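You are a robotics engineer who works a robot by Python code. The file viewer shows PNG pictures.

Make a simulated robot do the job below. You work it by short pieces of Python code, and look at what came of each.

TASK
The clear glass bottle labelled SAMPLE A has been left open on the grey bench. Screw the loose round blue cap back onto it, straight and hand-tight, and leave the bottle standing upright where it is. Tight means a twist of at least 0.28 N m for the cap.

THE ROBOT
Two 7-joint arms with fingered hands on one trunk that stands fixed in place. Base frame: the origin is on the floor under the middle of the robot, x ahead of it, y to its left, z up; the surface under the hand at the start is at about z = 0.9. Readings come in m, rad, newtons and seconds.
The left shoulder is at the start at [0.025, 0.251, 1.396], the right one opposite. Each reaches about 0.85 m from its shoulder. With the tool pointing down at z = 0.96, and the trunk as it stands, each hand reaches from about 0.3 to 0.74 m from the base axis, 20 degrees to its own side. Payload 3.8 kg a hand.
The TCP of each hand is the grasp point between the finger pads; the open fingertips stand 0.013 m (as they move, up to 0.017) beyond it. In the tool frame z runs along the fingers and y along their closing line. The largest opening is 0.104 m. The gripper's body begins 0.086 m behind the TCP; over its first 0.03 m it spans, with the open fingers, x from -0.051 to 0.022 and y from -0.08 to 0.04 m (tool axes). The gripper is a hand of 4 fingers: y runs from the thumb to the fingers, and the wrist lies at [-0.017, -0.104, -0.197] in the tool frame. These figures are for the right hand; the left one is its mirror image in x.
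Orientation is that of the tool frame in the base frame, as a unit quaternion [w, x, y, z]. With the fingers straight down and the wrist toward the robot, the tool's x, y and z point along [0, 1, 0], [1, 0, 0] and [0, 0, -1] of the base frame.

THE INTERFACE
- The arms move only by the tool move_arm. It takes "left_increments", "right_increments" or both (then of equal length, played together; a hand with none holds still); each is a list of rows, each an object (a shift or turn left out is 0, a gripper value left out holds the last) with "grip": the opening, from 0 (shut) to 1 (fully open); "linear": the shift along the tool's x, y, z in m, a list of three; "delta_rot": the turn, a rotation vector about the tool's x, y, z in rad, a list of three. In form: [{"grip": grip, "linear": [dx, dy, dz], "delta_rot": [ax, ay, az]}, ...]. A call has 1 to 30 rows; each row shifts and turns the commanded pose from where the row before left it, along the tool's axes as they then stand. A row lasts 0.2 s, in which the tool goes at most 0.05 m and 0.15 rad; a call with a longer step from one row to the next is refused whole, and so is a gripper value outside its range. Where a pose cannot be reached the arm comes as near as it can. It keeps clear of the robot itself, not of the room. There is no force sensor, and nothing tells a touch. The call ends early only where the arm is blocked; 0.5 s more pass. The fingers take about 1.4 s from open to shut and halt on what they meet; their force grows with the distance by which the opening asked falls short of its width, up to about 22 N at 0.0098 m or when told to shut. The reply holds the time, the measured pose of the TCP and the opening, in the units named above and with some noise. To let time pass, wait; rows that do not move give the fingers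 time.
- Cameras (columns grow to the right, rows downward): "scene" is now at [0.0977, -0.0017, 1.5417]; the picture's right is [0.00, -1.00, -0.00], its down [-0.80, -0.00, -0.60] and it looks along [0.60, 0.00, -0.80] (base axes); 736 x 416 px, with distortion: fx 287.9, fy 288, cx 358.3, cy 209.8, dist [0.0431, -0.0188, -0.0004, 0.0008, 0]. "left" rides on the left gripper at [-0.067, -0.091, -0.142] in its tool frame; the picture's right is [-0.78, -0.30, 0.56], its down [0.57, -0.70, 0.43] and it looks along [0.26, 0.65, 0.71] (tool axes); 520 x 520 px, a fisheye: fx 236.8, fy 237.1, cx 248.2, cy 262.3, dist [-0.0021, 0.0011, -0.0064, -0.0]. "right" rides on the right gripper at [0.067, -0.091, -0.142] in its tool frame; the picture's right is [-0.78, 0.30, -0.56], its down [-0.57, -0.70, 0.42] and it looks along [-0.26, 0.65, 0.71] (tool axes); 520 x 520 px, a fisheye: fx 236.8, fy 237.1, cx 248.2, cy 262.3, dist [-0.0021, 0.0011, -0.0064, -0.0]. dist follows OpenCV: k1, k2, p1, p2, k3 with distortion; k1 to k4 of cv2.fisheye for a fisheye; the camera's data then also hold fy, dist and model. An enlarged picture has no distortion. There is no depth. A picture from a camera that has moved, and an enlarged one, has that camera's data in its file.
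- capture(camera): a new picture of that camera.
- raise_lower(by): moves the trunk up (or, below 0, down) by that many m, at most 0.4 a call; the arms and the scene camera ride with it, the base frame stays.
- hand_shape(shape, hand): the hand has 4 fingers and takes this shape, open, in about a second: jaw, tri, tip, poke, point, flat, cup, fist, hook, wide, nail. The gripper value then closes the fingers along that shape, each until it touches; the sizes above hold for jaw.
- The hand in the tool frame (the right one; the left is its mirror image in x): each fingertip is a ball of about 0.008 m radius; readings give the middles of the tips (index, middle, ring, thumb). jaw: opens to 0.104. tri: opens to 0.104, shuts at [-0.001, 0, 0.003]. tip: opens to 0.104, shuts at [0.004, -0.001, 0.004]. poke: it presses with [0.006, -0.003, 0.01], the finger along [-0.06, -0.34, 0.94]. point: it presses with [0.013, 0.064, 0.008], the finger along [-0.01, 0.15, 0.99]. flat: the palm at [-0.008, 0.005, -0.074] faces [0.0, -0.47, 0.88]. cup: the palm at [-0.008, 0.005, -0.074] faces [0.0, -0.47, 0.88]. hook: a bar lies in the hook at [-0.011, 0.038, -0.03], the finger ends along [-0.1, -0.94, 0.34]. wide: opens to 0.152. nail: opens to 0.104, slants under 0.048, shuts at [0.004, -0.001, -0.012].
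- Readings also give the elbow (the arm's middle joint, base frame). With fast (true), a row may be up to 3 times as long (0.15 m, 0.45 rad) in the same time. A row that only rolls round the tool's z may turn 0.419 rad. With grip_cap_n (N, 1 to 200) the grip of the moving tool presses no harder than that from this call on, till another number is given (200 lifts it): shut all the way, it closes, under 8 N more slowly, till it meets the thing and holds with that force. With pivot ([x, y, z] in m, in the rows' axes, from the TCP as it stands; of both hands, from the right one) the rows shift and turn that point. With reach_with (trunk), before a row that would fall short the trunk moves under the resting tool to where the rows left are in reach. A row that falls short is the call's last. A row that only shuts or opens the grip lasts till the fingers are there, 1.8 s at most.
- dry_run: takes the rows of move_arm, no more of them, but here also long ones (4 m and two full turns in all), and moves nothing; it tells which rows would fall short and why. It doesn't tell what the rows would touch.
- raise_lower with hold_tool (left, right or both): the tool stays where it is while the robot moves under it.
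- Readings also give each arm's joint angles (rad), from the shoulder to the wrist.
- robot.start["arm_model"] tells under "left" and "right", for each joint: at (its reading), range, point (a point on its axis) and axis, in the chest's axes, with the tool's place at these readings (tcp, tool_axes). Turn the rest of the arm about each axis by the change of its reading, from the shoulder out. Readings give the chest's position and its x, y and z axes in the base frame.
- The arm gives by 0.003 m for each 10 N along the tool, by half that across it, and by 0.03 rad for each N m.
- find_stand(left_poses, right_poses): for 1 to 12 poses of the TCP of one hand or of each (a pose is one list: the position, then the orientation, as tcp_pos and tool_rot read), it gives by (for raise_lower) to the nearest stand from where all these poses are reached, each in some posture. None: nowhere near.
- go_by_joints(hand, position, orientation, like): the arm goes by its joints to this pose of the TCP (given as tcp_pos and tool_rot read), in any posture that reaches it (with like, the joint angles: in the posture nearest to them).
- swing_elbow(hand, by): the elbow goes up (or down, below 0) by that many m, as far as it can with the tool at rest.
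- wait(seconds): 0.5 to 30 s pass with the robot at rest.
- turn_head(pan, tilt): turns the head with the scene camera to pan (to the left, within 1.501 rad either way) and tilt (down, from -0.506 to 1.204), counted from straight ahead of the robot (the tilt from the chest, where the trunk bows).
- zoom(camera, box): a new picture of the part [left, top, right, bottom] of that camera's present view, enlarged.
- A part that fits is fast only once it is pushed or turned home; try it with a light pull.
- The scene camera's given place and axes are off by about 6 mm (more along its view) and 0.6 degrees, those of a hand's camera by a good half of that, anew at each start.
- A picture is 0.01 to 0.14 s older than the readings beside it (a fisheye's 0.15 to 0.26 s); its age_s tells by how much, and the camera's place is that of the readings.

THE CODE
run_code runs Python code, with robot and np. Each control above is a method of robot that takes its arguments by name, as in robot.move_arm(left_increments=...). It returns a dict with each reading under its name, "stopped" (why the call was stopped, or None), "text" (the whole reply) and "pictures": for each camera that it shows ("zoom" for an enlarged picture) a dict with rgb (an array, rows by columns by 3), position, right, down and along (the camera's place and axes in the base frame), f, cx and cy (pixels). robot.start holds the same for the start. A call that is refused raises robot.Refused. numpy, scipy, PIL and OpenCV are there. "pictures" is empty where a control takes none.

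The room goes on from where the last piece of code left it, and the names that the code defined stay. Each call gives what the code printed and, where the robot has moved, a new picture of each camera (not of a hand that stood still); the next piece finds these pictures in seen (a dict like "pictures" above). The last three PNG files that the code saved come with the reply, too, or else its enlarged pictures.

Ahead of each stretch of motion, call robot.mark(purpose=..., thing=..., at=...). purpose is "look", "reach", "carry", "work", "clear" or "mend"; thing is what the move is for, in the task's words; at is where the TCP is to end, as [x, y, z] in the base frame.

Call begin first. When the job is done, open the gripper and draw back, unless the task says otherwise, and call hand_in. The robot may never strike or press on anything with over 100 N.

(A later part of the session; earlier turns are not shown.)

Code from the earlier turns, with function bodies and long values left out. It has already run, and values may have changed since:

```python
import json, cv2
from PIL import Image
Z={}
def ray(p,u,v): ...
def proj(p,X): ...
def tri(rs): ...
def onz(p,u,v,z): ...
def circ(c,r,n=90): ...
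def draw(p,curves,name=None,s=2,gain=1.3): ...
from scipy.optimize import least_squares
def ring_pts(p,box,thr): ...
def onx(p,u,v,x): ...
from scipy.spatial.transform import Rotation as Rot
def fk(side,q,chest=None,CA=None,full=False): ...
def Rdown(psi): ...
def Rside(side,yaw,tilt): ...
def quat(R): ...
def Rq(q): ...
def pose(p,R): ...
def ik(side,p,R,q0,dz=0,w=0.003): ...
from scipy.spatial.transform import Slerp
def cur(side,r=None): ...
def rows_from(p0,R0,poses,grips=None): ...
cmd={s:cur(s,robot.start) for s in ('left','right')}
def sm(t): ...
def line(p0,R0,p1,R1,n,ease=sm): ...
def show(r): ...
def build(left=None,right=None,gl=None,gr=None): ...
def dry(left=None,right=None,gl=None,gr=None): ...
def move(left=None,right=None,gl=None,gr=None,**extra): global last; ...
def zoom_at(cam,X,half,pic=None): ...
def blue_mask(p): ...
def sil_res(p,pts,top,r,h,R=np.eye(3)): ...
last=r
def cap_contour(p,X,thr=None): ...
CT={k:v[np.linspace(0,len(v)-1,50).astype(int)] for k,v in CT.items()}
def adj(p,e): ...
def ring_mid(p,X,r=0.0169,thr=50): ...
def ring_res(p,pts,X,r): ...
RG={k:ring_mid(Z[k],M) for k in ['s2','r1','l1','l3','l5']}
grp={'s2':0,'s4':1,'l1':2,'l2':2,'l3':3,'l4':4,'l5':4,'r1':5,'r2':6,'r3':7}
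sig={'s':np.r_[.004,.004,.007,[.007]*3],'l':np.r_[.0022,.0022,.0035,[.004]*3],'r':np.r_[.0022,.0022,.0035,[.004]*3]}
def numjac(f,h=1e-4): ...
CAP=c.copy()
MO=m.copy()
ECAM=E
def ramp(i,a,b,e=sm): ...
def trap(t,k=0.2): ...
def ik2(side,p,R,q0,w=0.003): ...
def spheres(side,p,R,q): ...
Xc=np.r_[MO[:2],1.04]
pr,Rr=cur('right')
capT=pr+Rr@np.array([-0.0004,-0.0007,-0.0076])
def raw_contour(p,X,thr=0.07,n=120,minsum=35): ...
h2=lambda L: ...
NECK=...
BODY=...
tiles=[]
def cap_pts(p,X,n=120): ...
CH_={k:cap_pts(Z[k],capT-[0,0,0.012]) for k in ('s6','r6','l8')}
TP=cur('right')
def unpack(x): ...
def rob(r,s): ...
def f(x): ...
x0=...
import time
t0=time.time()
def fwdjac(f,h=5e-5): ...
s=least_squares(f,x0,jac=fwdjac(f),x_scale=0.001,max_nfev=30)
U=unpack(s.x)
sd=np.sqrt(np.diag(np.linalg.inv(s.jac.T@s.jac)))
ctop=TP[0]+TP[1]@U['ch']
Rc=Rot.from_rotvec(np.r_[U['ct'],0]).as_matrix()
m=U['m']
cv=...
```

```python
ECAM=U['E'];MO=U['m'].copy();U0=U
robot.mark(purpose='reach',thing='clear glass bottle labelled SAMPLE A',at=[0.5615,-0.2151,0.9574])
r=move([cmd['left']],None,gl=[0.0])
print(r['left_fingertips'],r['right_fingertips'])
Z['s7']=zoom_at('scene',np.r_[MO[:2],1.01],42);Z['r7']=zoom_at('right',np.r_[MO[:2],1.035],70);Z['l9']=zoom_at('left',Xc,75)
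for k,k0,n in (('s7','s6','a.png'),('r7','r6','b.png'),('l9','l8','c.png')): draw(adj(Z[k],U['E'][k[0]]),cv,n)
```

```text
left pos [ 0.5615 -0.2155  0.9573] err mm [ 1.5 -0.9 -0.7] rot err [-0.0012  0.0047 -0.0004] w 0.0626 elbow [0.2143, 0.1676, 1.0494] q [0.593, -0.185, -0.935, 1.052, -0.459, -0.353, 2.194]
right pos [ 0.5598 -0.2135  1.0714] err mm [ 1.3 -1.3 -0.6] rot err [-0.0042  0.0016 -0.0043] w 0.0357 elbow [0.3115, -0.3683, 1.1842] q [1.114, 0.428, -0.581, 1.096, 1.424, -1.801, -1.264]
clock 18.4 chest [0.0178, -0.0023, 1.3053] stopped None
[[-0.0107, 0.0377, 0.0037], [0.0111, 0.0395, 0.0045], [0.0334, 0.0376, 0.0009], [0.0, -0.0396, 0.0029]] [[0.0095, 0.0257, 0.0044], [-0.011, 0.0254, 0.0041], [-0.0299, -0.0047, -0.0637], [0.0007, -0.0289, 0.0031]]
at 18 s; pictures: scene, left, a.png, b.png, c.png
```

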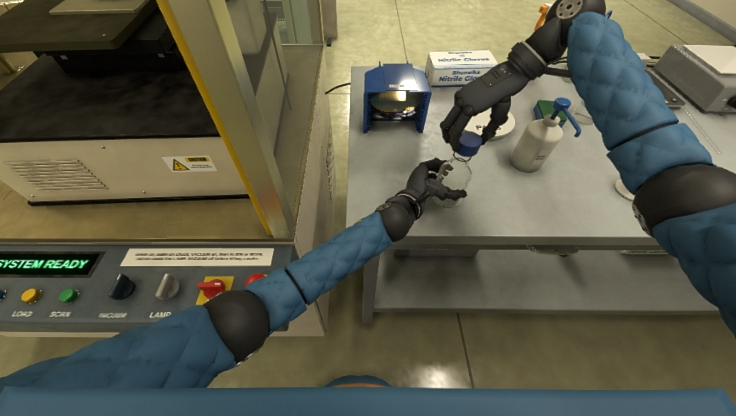

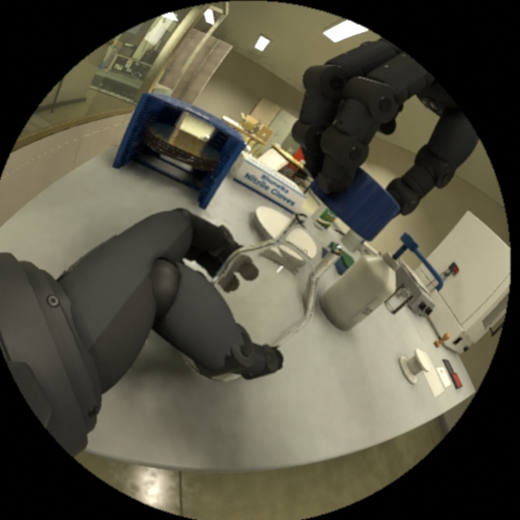

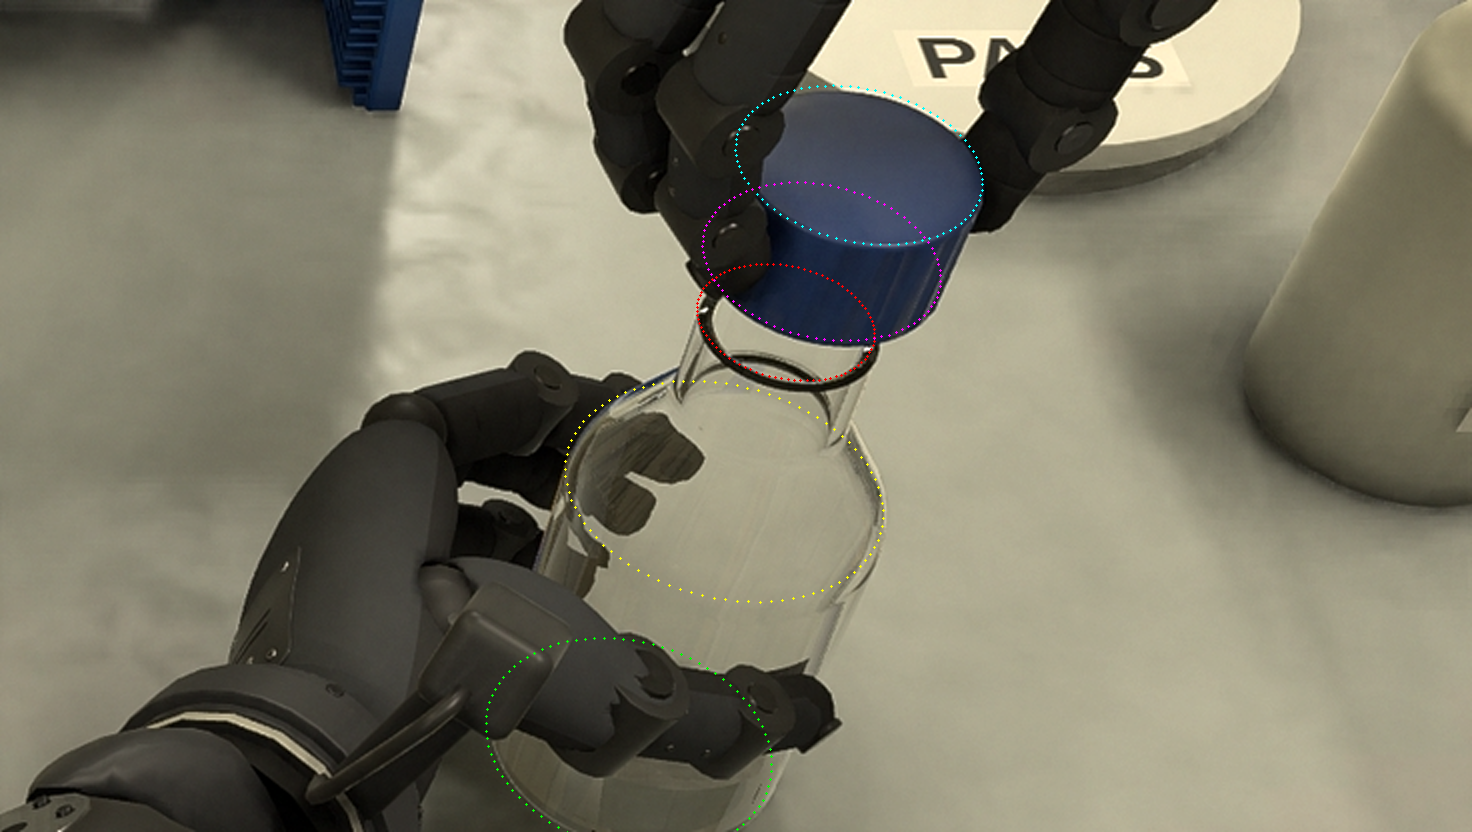

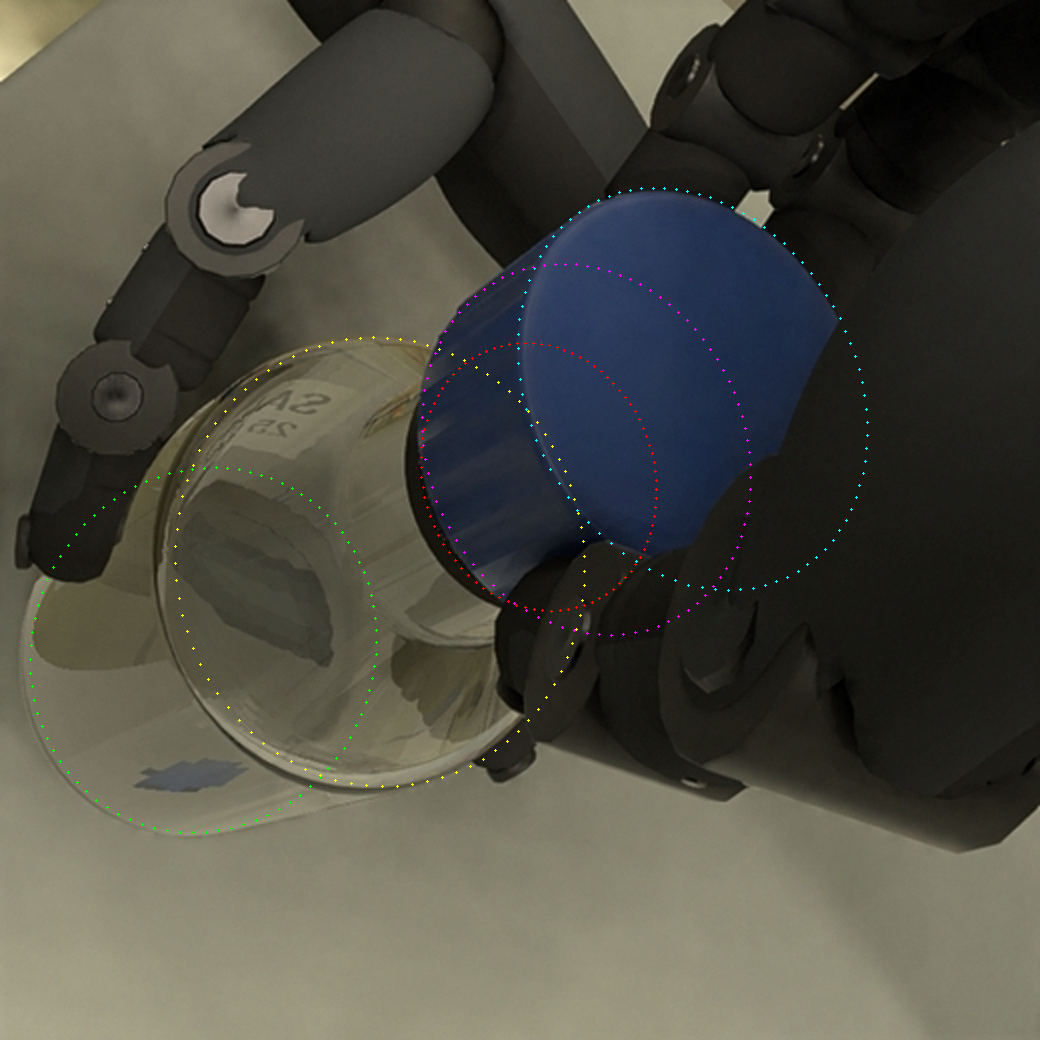

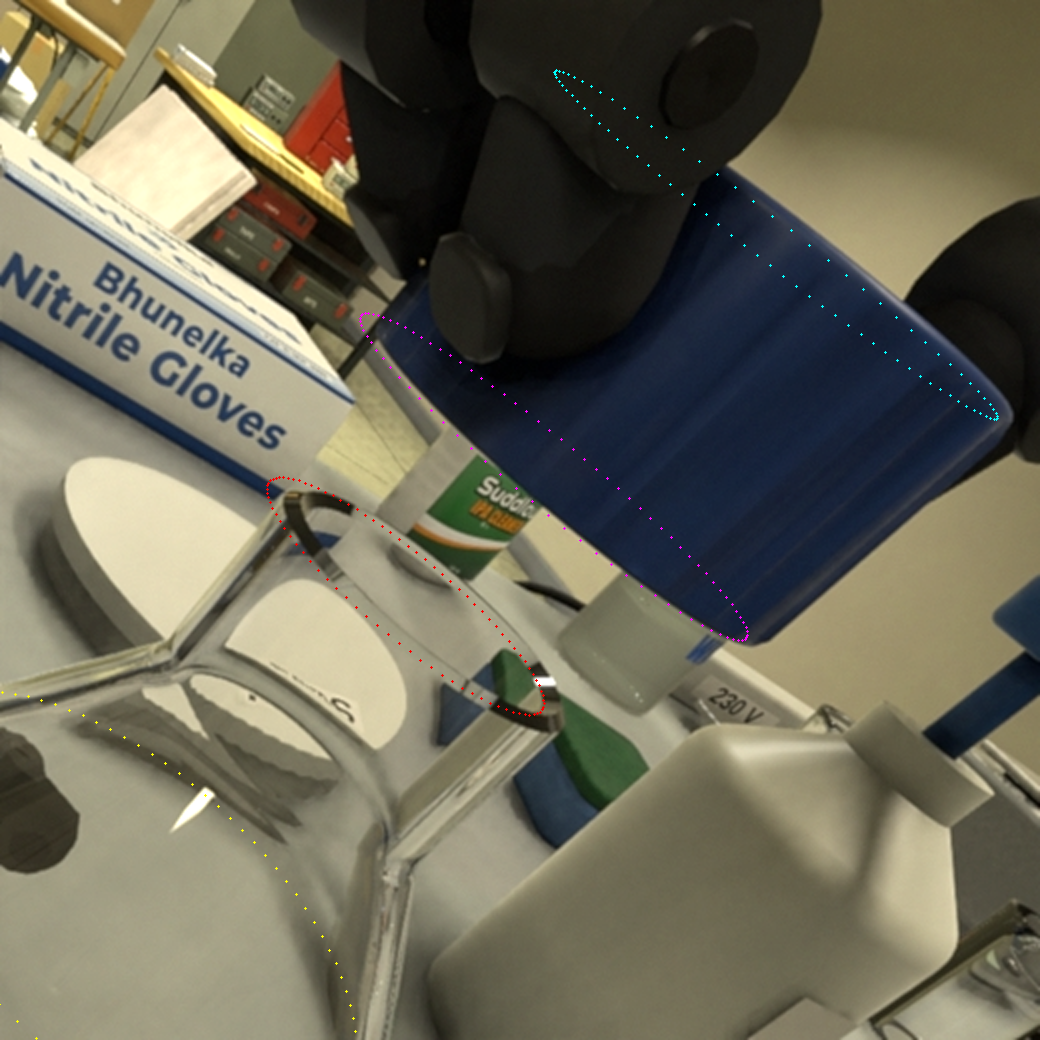

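```python
NECK2={'l9':h2([(275,510),(226,572),(181,628),(287,492),(354,505),(555,686),(563,718),(557,737),(497,790),(425,852)]),
       'r7':h2([(406,455),(412,412),(420,516),(452,568),(490,600)])}
BODY2={'r7':h2([(22,640),(27,700),(52,755),(108,810),(190,837),(240,831),(330,809),(420,785),(360,338),(410,342),(280,365)])}
RG2={'s7':ring_mid(Z['s7'],MO-[0.0013,0.0012,0])};RG2['s7']=RG2['s7'][RG2['s7'][:,1]>177]
CH2={k:cap_pts(Z[k],capT-[0,0,0.012]) for k in ('s7','r7','l9')}
CH2['s7']=np.r_[CH2['s7'][CH2['s7'][:,1]>70],h2([(800,95),(850,92),(900,104),(940,124)])]
def g(x):
    m=x[:3];ct=x[3:6];Rc=Rot.from_rotvec(np.r_[x[6:8],0]).as_matrix();V=x[8:].reshape(3,6);out=[]
    P={k:adj(Z[k],ECAM[k[0]]+V[i]) for i,k in enumerate(('s7','r7','l9'))}
    mm=lambda k,X:np.linalg.norm(P[k]['position']-X)/P[k]['f']*1000
    for k in RG2: out.append(rob(ring_res(P[k],RG2[k],m,U['rm']),0.3))
    for k in CH2: out.append(rob(sil_res(P[k],CH2[k],ct,U['r'],U['h'],Rc)*mm(k,ct),0.4)*0.6)
    for k in NECK2: out.append(rob(sil_res(P[k],NECK2[k],m,U['rn'],0.03 if k=='l9' else 0.0001)*mm(k,m),0.3))
    for k in BODY2: out.append(rob(sil_res(P[k],BODY2[k],np.r_[m[:2],U['zs']],U['rb'],U['zs']-0.9013)*mm(k,m),0.8))
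    out.append((V/np.r_[[.0004]*3,[.002]*3]).ravel());out.append((ct-ctop)/0.0005)
    return np.concatenate(out)
s=least_squares(g,np.r_[MO-[0.0013,0.0012,0],ctop,0,0,np.zeros(18)],jac=numjac(g),x_scale=0.001,max_nfev=30)
print('mouth',s.x[:3],'cap top',s.x[3:6],'tilt',s.x[6:8],np.std(s.fun))
M2=s.x[:3].copy()
# compare the cap's outline in the hand camera: on the bench before closing, after closing, and now
def rewarp(p,q):
    a=p['f']/q['f'];A=np.array([[a,0,p['cx']-a*q['cx']],[0,a,p['cy']-a*q['cy']]])
    return cv2.warpAffine(p['rgb'],A,q['rgb'].shape[1::-1],flags=cv2.INTER_CUBIC|cv2.WARP_INVERSE_MAP)
ims=[np.clip(rewarp(Z[k],Z['r5'])*1.8,0,255).astype(np.uint8) for k in ('r4','r5','r7')]
pts=cap_pts(Z['r5'],CAP-[0,0,0.012])
for im in ims:
    for u,v in pts: im[int(v),int(u)]=(255,255,0)
Image.fromarray(cv2.resize(np.hstack([im[100:420,30:370] for im in ims]),None,fx=1.5,fy=1.5)).save('a.png')
```

```text
mouth [ 0.5593 -0.2122  1.0352] cap top [ 0.5587 -0.2135  1.0779] tilt [-0.0035 -0.0238] 0.6735493270762994
at 18 s; pictures: a.png
```

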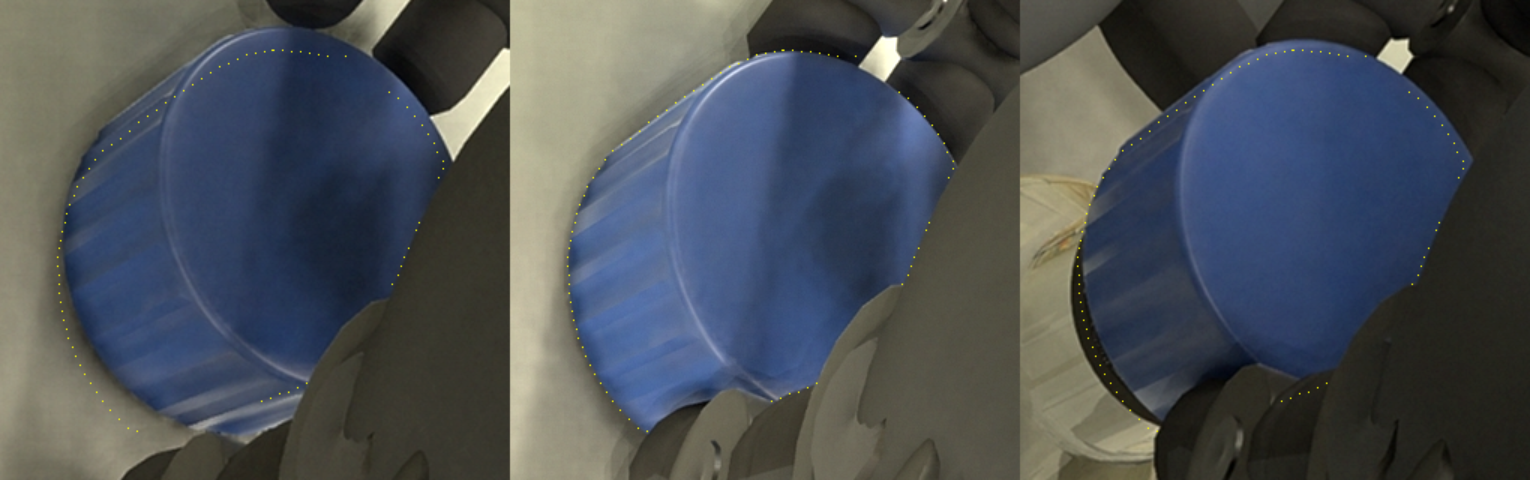

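```python
pm,Rm=cur('right');cmd['right']=(pm,Rm)
def Rz(a): return Rot.from_euler('z',a,degrees=True).as_matrix()
R100=Rot.from_rotvec([0.002,0.015,0]).as_matrix()@Rm
capoff=Rm.T@(np.r_[0.5590,-0.2135,1.0656]-pm)   # cap's middle in the tool frame
AX=M2[:2].copy()
def onaxis(R,z):
    o=R@capoff;return np.r_[AX-o[:2],z],R
p1,_=onaxis(R100,1.041)
PR=[]
for i in range(1,10):
    a=ramp(i,0,3);zz=pm[2]+(p1[2]-pm[2])*ramp(i,0,9)
    PR.append((np.r_[pm[:2]+(p1[:2]-pm[:2])*a,zz],Slerp([0,1],Rot.from_matrix([Rm,R100]))(a).as_matrix()))
robot.mark(purpose='carry',thing='round blue cap',at=[float(v) for v in p1])
r=move(None,PR);print(r['right_fingertips'],r['left_fingertips'])
def look(tag):
    Z['s'+tag]=zoom_at('scene',np.r_[AX,1.01],42);Z['r'+tag]=zoom_at('right',np.r_[AX,1.025],70);Z['l'+tag]=zoom_at('left',np.r_[AX,1.03],70)
    p,R=cur('right');ct=p+R@capoff+[0,0,0.0123]
    cv=[circ(M2,U['rn']),circ(np.r_[AX,0.9003],U['rb']),circ(np.r_[AX,U['zs']],U['rb']),circ(ct,U['r']),circ(ct-[0,0,U['h']],U['r'])]
    for k,n in (('s','a.png'),('r','b.png'),('l','c.png')): draw(adj(Z[k+tag],ECAM[k]),cv,n)
look('10')
```

```text
left pos [ 0.5614 -0.2152  0.9574] err mm [ 1.4 -0.6 -0.6] rot err [ 0.0011  0.005  -0.0002] w 0.0618 elbow [0.2143, 0.1676, 1.0494] q [0.593, -0.185, -0.937, 1.052, -0.457, -0.354, 2.194]
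right pos [ 0.5607 -0.2105  1.0413] err mm [0.5 1.7 0.3] rot err [0.0006 0.0013 0.002 ] w 0.035 elbow [0.3074, -0.363, 1.174] q [1.08, 0.412, -0.593, 1.047, 1.407, -1.766, -1.312]
clock 20.6 chest [0.0177, -0.0021, 1.3053] stopped None
[[0.0095, 0.0257, 0.0044], [-0.0118, 0.0237, 0.003], [-0.0305, -0.0044, -0.064], [0.0014, -0.0291, 0.0026]] [[-0.0099, 0.0356, 0.004], [0.0111, 0.0395, 0.0045], [0.0334, 0.0376, 0.0009], [0.0, -0.0396, 0.0029]]
at 21 s; pictures: scene, right, a.png, b.png, c.png
```

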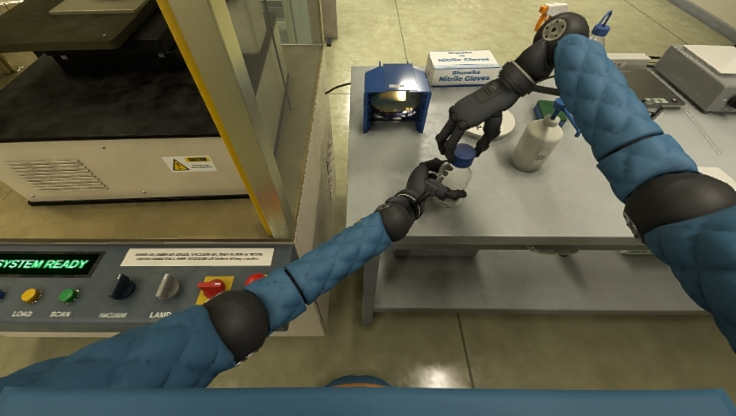

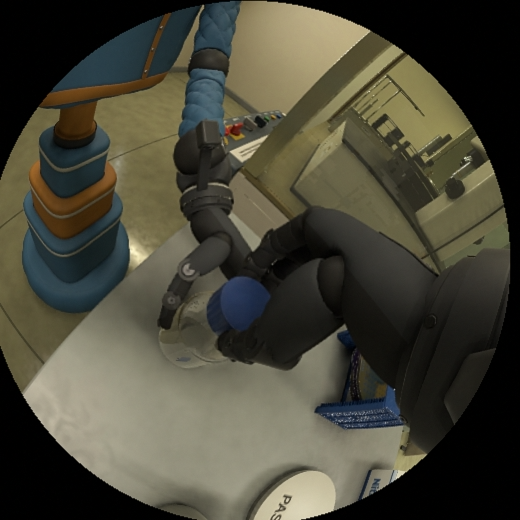

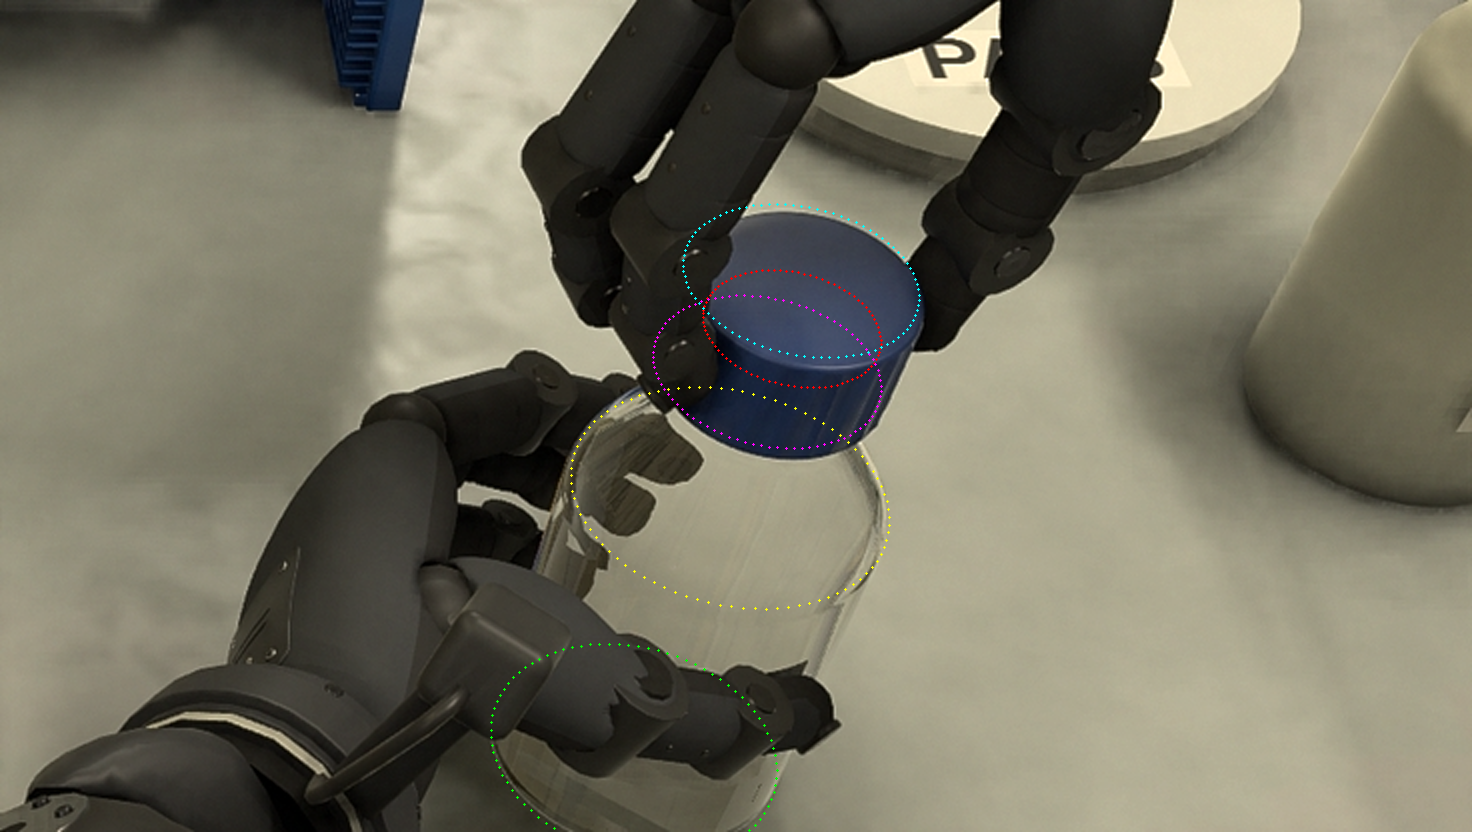

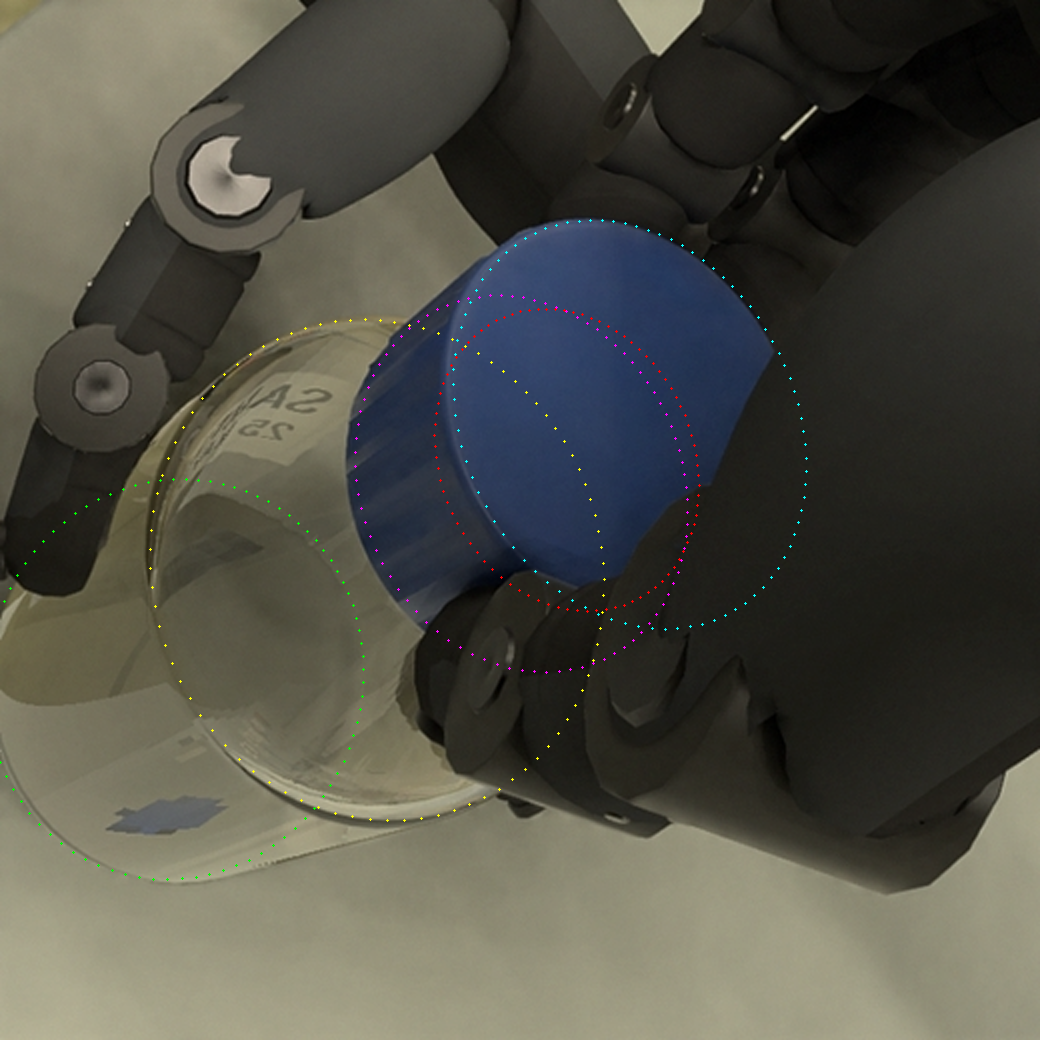

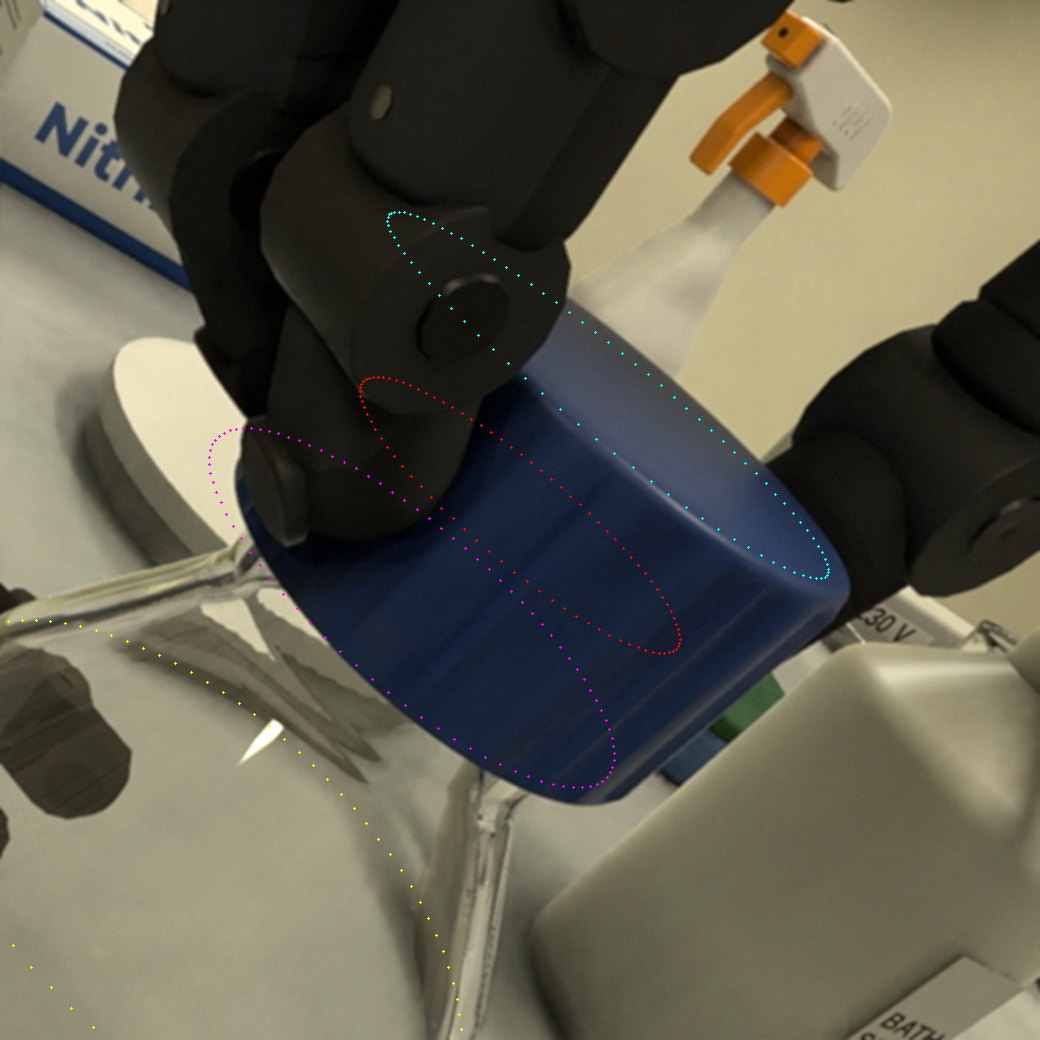

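```python
p0,R0=cmd['right'];p1=p0+[-0.0002,-0.0008,-0.006]
robot.mark(purpose='carry',thing='round blue cap',at=[float(v) for v in p1])
r=move(None,line(p0,R0,p1,R0,4));print(r['right_fingertips'],r['left_fingertips'])
look('11')
```

```text
left pos [ 0.5613 -0.2153  0.9574] err mm [ 1.3 -0.7 -0.6] rot err [0.0001 0.0037 0.0005] w 0.0616 elbow [0.2143, 0.1676, 1.0494] q [0.593, -0.187, -0.935, 1.051, -0.461, -0.353, 2.194]
right pos [ 0.5603 -0.2103  1.0382] err mm [0.3 2.7 3.2] rot err [ 0.001  -0.0027  0.002 ] w 0.0348 elbow [0.3062, -0.3621, 1.1734] q [1.077, 0.41, -0.593, 1.042, 1.405, -1.761, -1.323]
clock 21.6 chest [0.0173, -0.002, 1.3054] stopped None
[[0.0095, 0.0257, 0.0044], [-0.0112, 0.0242, 0.0034], [-0.0305, -0.0044, -0.064], [0.001, -0.0287, 0.0032]] [[-0.0099, 0.0356, 0.004], [0.0111, 0.0395, 0.0045], [0.0334, 0.0376, 0.0009], [0.0, -0.0396, 0.0029]]
at 22 s; pictures: scene, right, a.png, b.png, c.png
```

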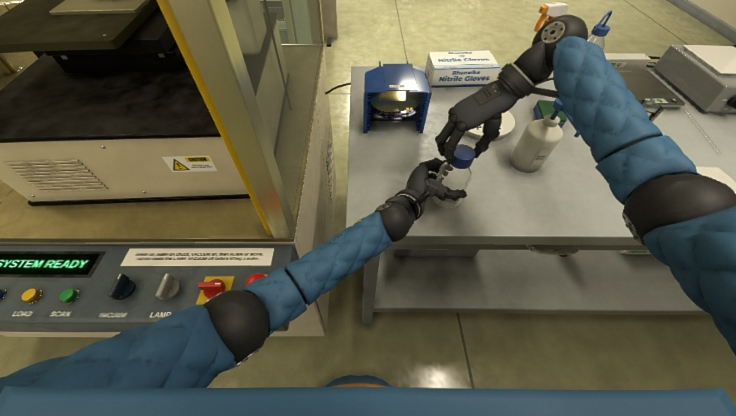

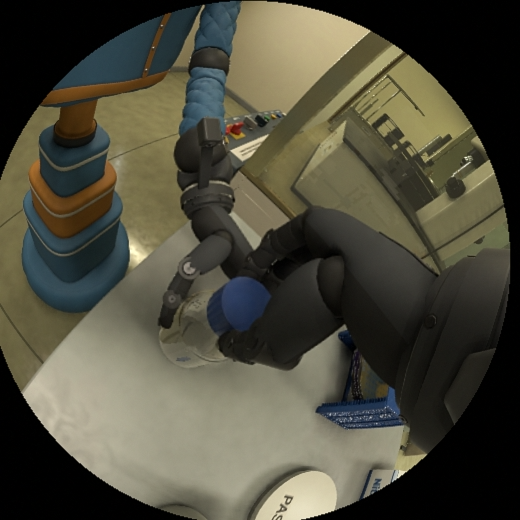

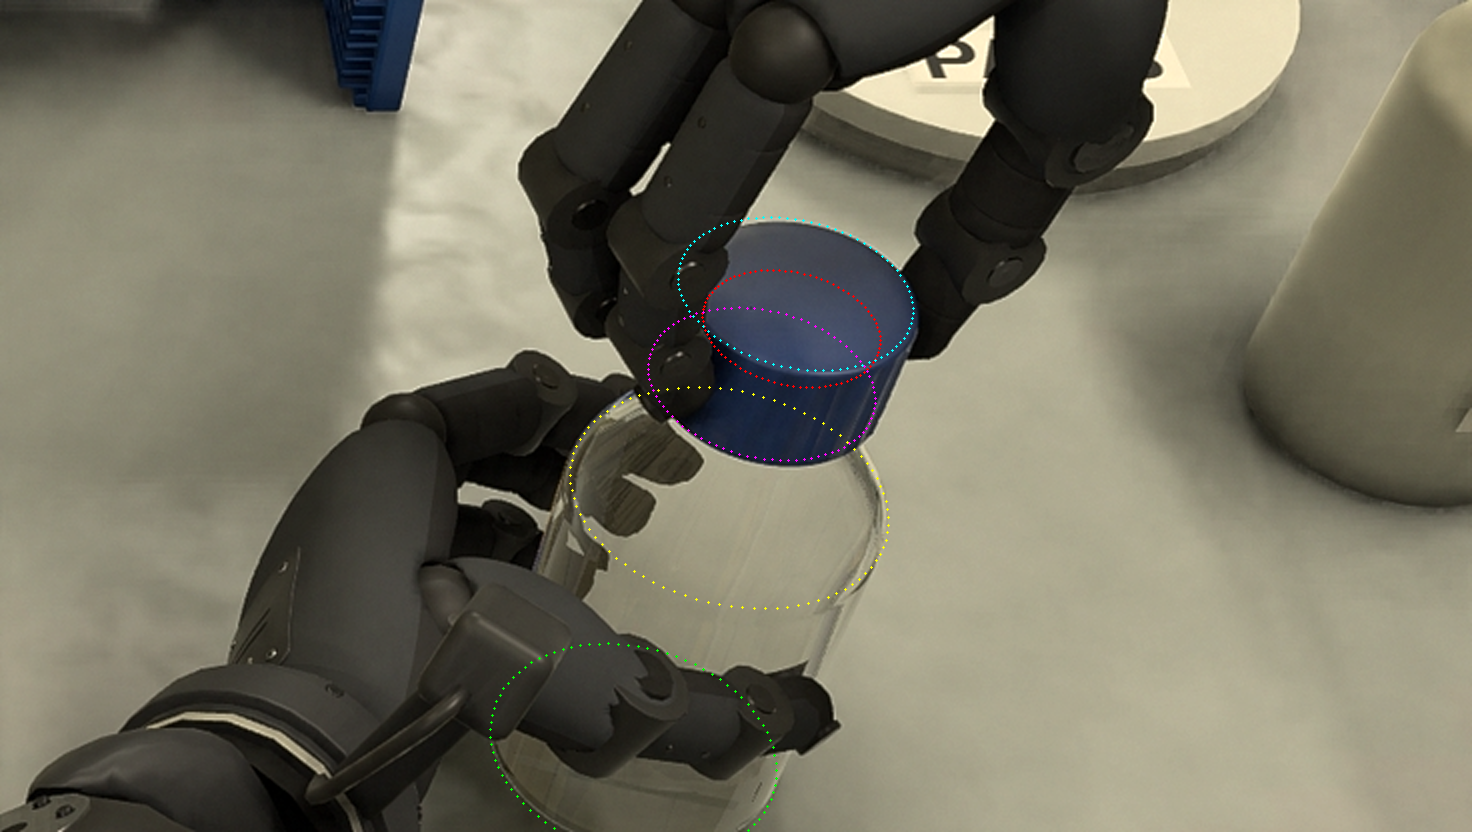

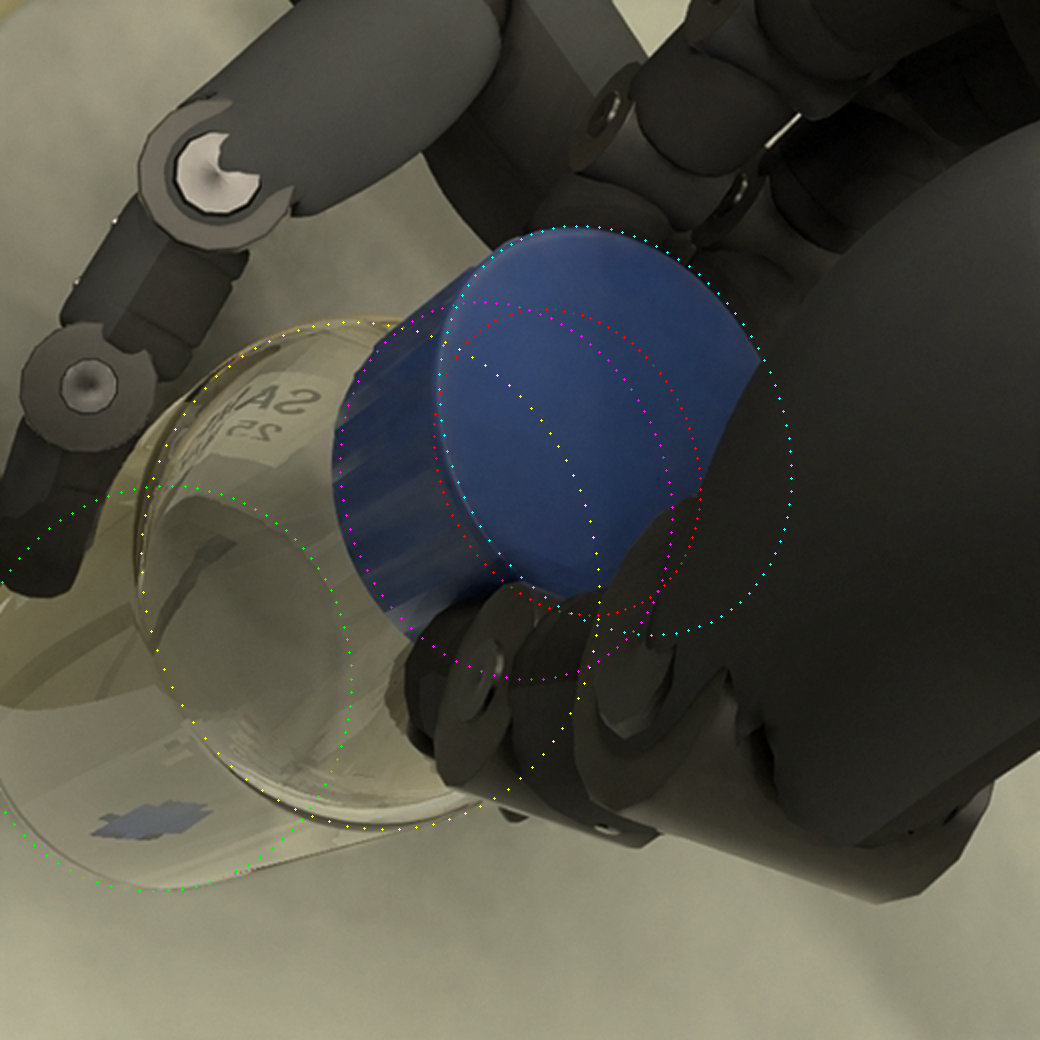

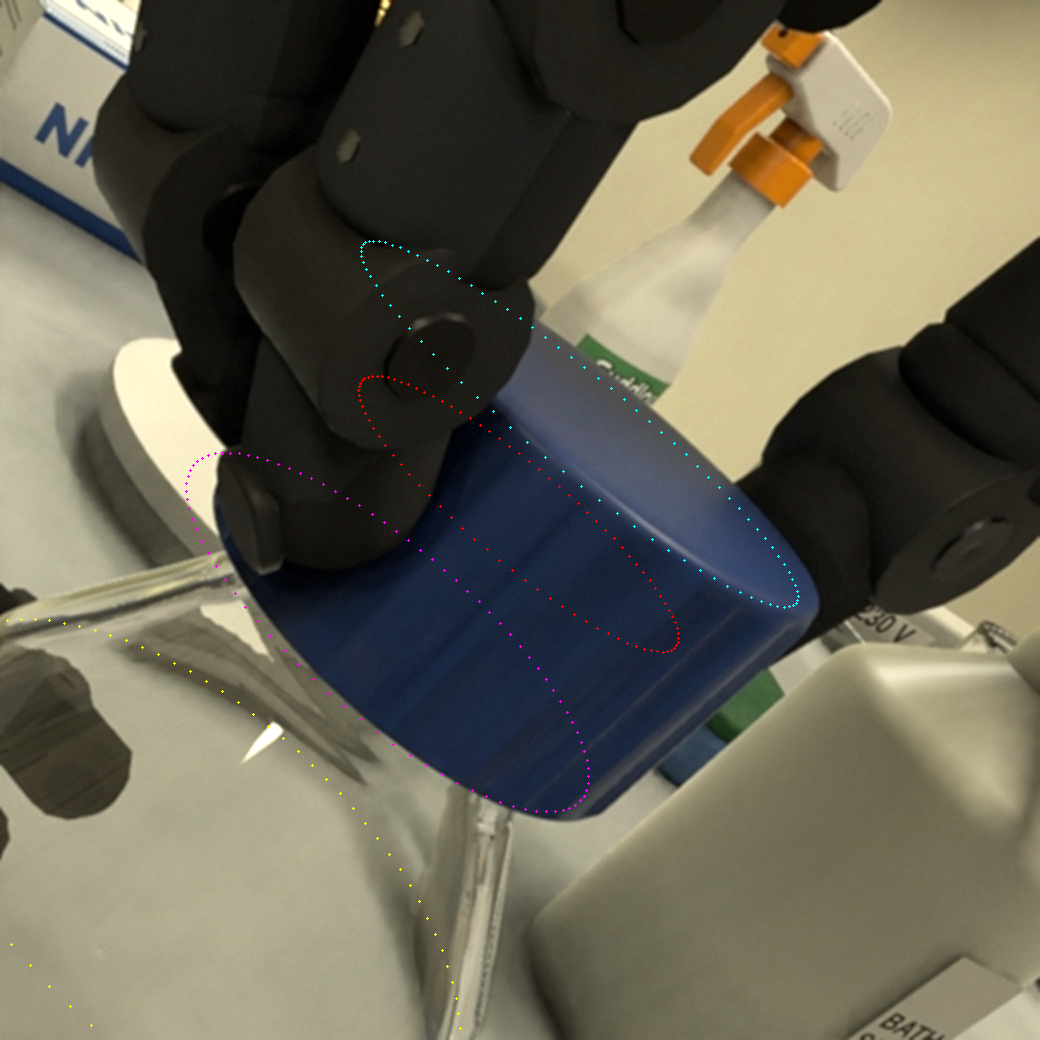

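```python
import re,ast
def true_cmd(side):
    tips=np.array(last[side+'_fingertips']);p,R=cmd[side];acc=[]
    for k in range(5):
        d=np.ones(3)*k*0.0002
        t=robot.dry_run(**{side+'_increments':[{'linear':[float(v) for v in R.T@d]}]})['text']
        T=np.array(ast.literal_eval(re.search(r'base frame\): (\[\[.*\]\])',t).group(1)));acc.append(T-d)
    T=np.mean(acc,0);dR,_=Rot.align_vectors(T-T.mean(0),(tips-tips.mean(0))@R.T)
    return (T-(p+tips@R.T)).mean(0),dR.as_rotvec()
print(true_cmd('right'),cmd['right'][0])
def stroke(psi0,psi1,z0,z1,off,step=8.0,p_start=None,R_start=None,k=0.15):
    n=int(np.ceil(abs(psi1-psi0)/step/(1-k)));out=[]
    def nom(psi,z):
        R=Rdown(psi);return np.r_[AX-(R@np.r_[off,0])[:2],z],R
    pn,Rn=nom(psi0,z0)
    dp=np.zeros(3) if p_start is None else p_start-pn
    dr=np.zeros(3) if R_start is None else Rot.from_matrix(R_start@Rn.T).as_rotvec()
    for i in range(1,n+1):
        t=trap(i/n,k);p,R=nom(psi0+(psi1-psi0)*t,z0+(z1-z0)*t);w=1-ramp(i,0,min(n,8))
        out.append((p+w*dp,Rot.from_rotvec(w*dr).as_matrix()@R))
    return out
for end in (-100,-110,-120,-130):
    P=stroke(100,end,1.0355,1.034,[0.0005,-0.001],step=12,p_start=cmd['right'][0],R_start=cmd['right'][1])
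    print(end,len(P),robot.dry_run(**build(None,P))['text'][:300])
print(last['text'])
```

```text
(array([0.0001, 0.0016, 0.0003]), array([ 0.0054, -0.0079,  0.0028])) [ 0.56  -0.213  1.035]
-100 20 every row is in reach
right fingertips at the last pose, as now bent (base frame): [[0.563, -0.239, 1.03], [0.544, -0.235, 1.031], [0.53, -0.203, 1.098], [0.565, -0.183, 1.031]]
-110 21 every row is in reach
right fingertips at the last pose, as now bent (base frame): [[0.558, -0.239, 1.03], [0.54, -0.231, 1.031], [0.532, -0.198, 1.098], [0.57, -0.185, 1.031]]
-120 22 every row is in reach
right fingertips at the last pose, as now bent (base frame): [[0.554, -0.239, 1.03], [0.537, -0.228, 1.031], [0.535, -0.193, 1.098], [0.574, -0.187, 1.031]]
-130 23 every row is in reach
right fingertips at the last pose, as now bent (base frame): [[0.549, -0.237, 1.03], [0.534, -0.224, 1.031], [0.538, -0.189, 1.098], [0.578, -0.19, 1.031]]
clock: 21.6
left_tcp_pos: [0.5613, -0.2153, 0.9574]
left_tool_rot: [0.454, 0.498, 0.651, -0.35]
left_grip_width: 0.0616
left_shape: jaw
left_fingertips: [[-0.0099, 0.0356, 0.004], [0.0111, 0.0395, 0.0045], [0.0334, 0.0376, 0.0009], [0.0, -0.0396, 0.0029]]
left_joint angles: [0.593, -0.187, -0.935, 1.051, -0.461, -0.353, 2.194]
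left_elbow: [0.2143, 0.1676, 1.0494]
right_tcp_pos: [0.5603, -0.2103, 1.0382]
right_tool_rot: [-0.007, -0.086, 0.996, 0.0]
right_grip_width: 0.0348
right_shape: tri
right_fingertips: [[0.0095, 0.0257, 0.0044], [-0.0112, 0.0242, 0.0034], [-0.0305, -0.0044, -0.064], [0.001, -0.0287, 0.0032]]
right_joint angles: [1.077, 0.41, -0.593, 1.042, 1.405, -1.761, -1.323]
right_elbow: [0.3062, -0.3621, 1.1734]
right joints allow a turn about the tool's z of: [2.443, -0.698]
trunk travel left (down, up): [-0.456, 0.3]
chest position: [0.0173, -0.002, 1.3054]
chest axes: [[0.9992, 0.0, -0.0405], [0.0, 1.0, 0.001], [0.0405, -0.001, 0.9992]]
head pan, tilt: [0.003, 0.929]
at 22 s; pictures: scene
```

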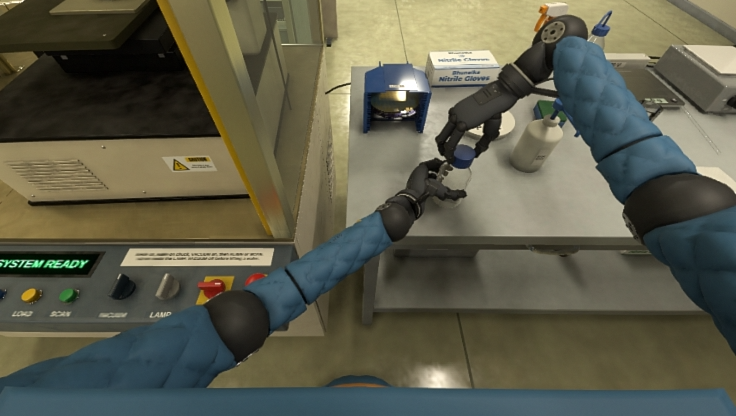

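```python
def tips_at(side,rows):
    t=robot.dry_run(**{side+'_increments':rows})['text']
    return np.array(ast.literal_eval(re.search(r'base frame\): (\[\[.*\]\])',t).group(1)))
def true_cmd(side):
    T0=tips_at(side,[{'linear':[0,0,0]}])
    z=-(tips_at(side,[{'linear':[0,0,-1.0]}])-T0).mean(0);x=(tips_at(side,[{'linear':[1.0,0,0]}])-T0).mean(0)
    R=Rot.align_vectors([z,x],[[0,0,1],[1,0,0]])[0].as_matrix()
    tips=np.array(last[side+'_fingertips']);acc=[]
    for k in range(4):
        d=np.ones(3)*k*0.00025;Rk=Rot.from_rotvec([0,0,np.pi*(k%2)*0.999])
        T=tips_at(side,[{'linear':[float(v) for v in R.T@d],'delta_rot':[float(v) for v in Rk.as_rotvec()]}])
        acc.append((T-d-tips@(R@Rk.as_matrix()).T).mean(0))
    return np.mean(acc,0),R
t0=time.time();pc,Rc_=true_cmd('right');print(pc,pc-cmd['right'][0],Rot.from_matrix(Rc_@cmd['right'][1].T).as_rotvec(),Rot.from_matrix(Rc_@Rdown(100).T).as_rotvec(),time.time()-t0)
```

```text
[ 0.5602 -0.2117  1.0353] [0.0002 0.0013 0.0003] [ 0.0027 -0.0019  0.001 ] [ 0.0005  0.0148 -0.0032] 1.5862572193145752
at 22 s; pictures: scene
```

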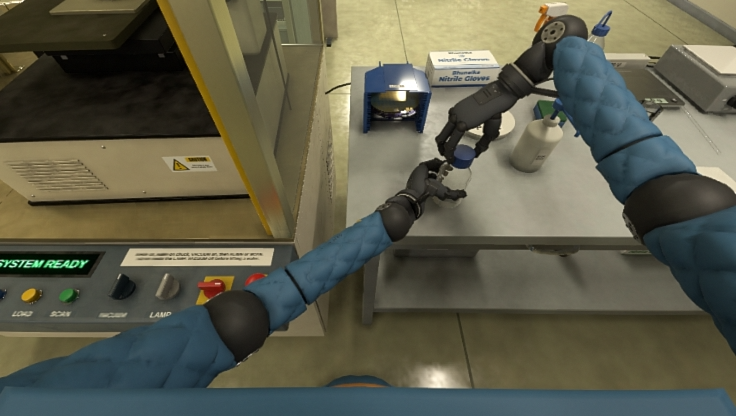

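```python
cmd['right']=(pc,Rc_)
def spin(p0,R0,deg,dz,n,k=0.15,ax=None):
    ax=np.r_[AX if ax is None else ax,0];out=[]
    for i in range(1,n+1):
        t=trap(i/n,k);Q=Rz(deg*t)
        out.append((ax+Q@(p0-ax)+[0,0,dz*t],Q@R0))
    return out
P=spin(*cmd['right'],-210,-0.001,30)
t=dry(None,P)
if 'every row is in reach' in t:
    robot.mark(purpose='work',thing='round blue cap',at=[float(v) for v in P[-1][0]])
    r=move(None,P);print(r['right_fingertips'],r['left_fingertips'])
    look('12')
```

```text
right_increments 30 max step 0.0001487570641741789 0.1437329972230628
every row is in reach
right fingertips at the last pose, as now bent (base frame): [[0.558, -0.239, 1.031], [0.54, -0.231, 1.032], [0.531, -0.197, 1.099], [0.57, -0.185, 1.032]]
left pos [ 0.5616 -0.2147  0.9573] err mm [ 1.6 -0.1 -0.7] rot err [ 0.0011  0.003  -0.0008] w 0.061 elbow [0.2149, 0.1652, 1.0472] q [0.597, -0.183, -0.944, 1.049, -0.464, -0.353, 2.208]
right pos [ 0.5588 -0.2113  1.0366] err mm [0.5 0.9 2.3] rot err [-0.0041  0.0025  0.0006] w 0.0348 elbow [0.3547, -0.2915, 1.3155] q [1.672, 0.215, -1.96, 1.077, 1.545, -1.871, 2.742]
clock 29.4 chest [0.0182, -0.0002, 1.3058] stopped None
[[0.0095, 0.0257, 0.0044], [-0.0112, 0.0253, 0.0041], [-0.0305, -0.0044, -0.064], [0.0004, -0.0289, 0.0024]] [[-0.0099, 0.0356, 0.004], [0.0111, 0.0395, 0.0045], [0.0334, 0.0376, 0.0009], [0.0, -0.0396, 0.0029]]
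at 29 s; pictures: scene, right, a.png, b.png, c.png
```

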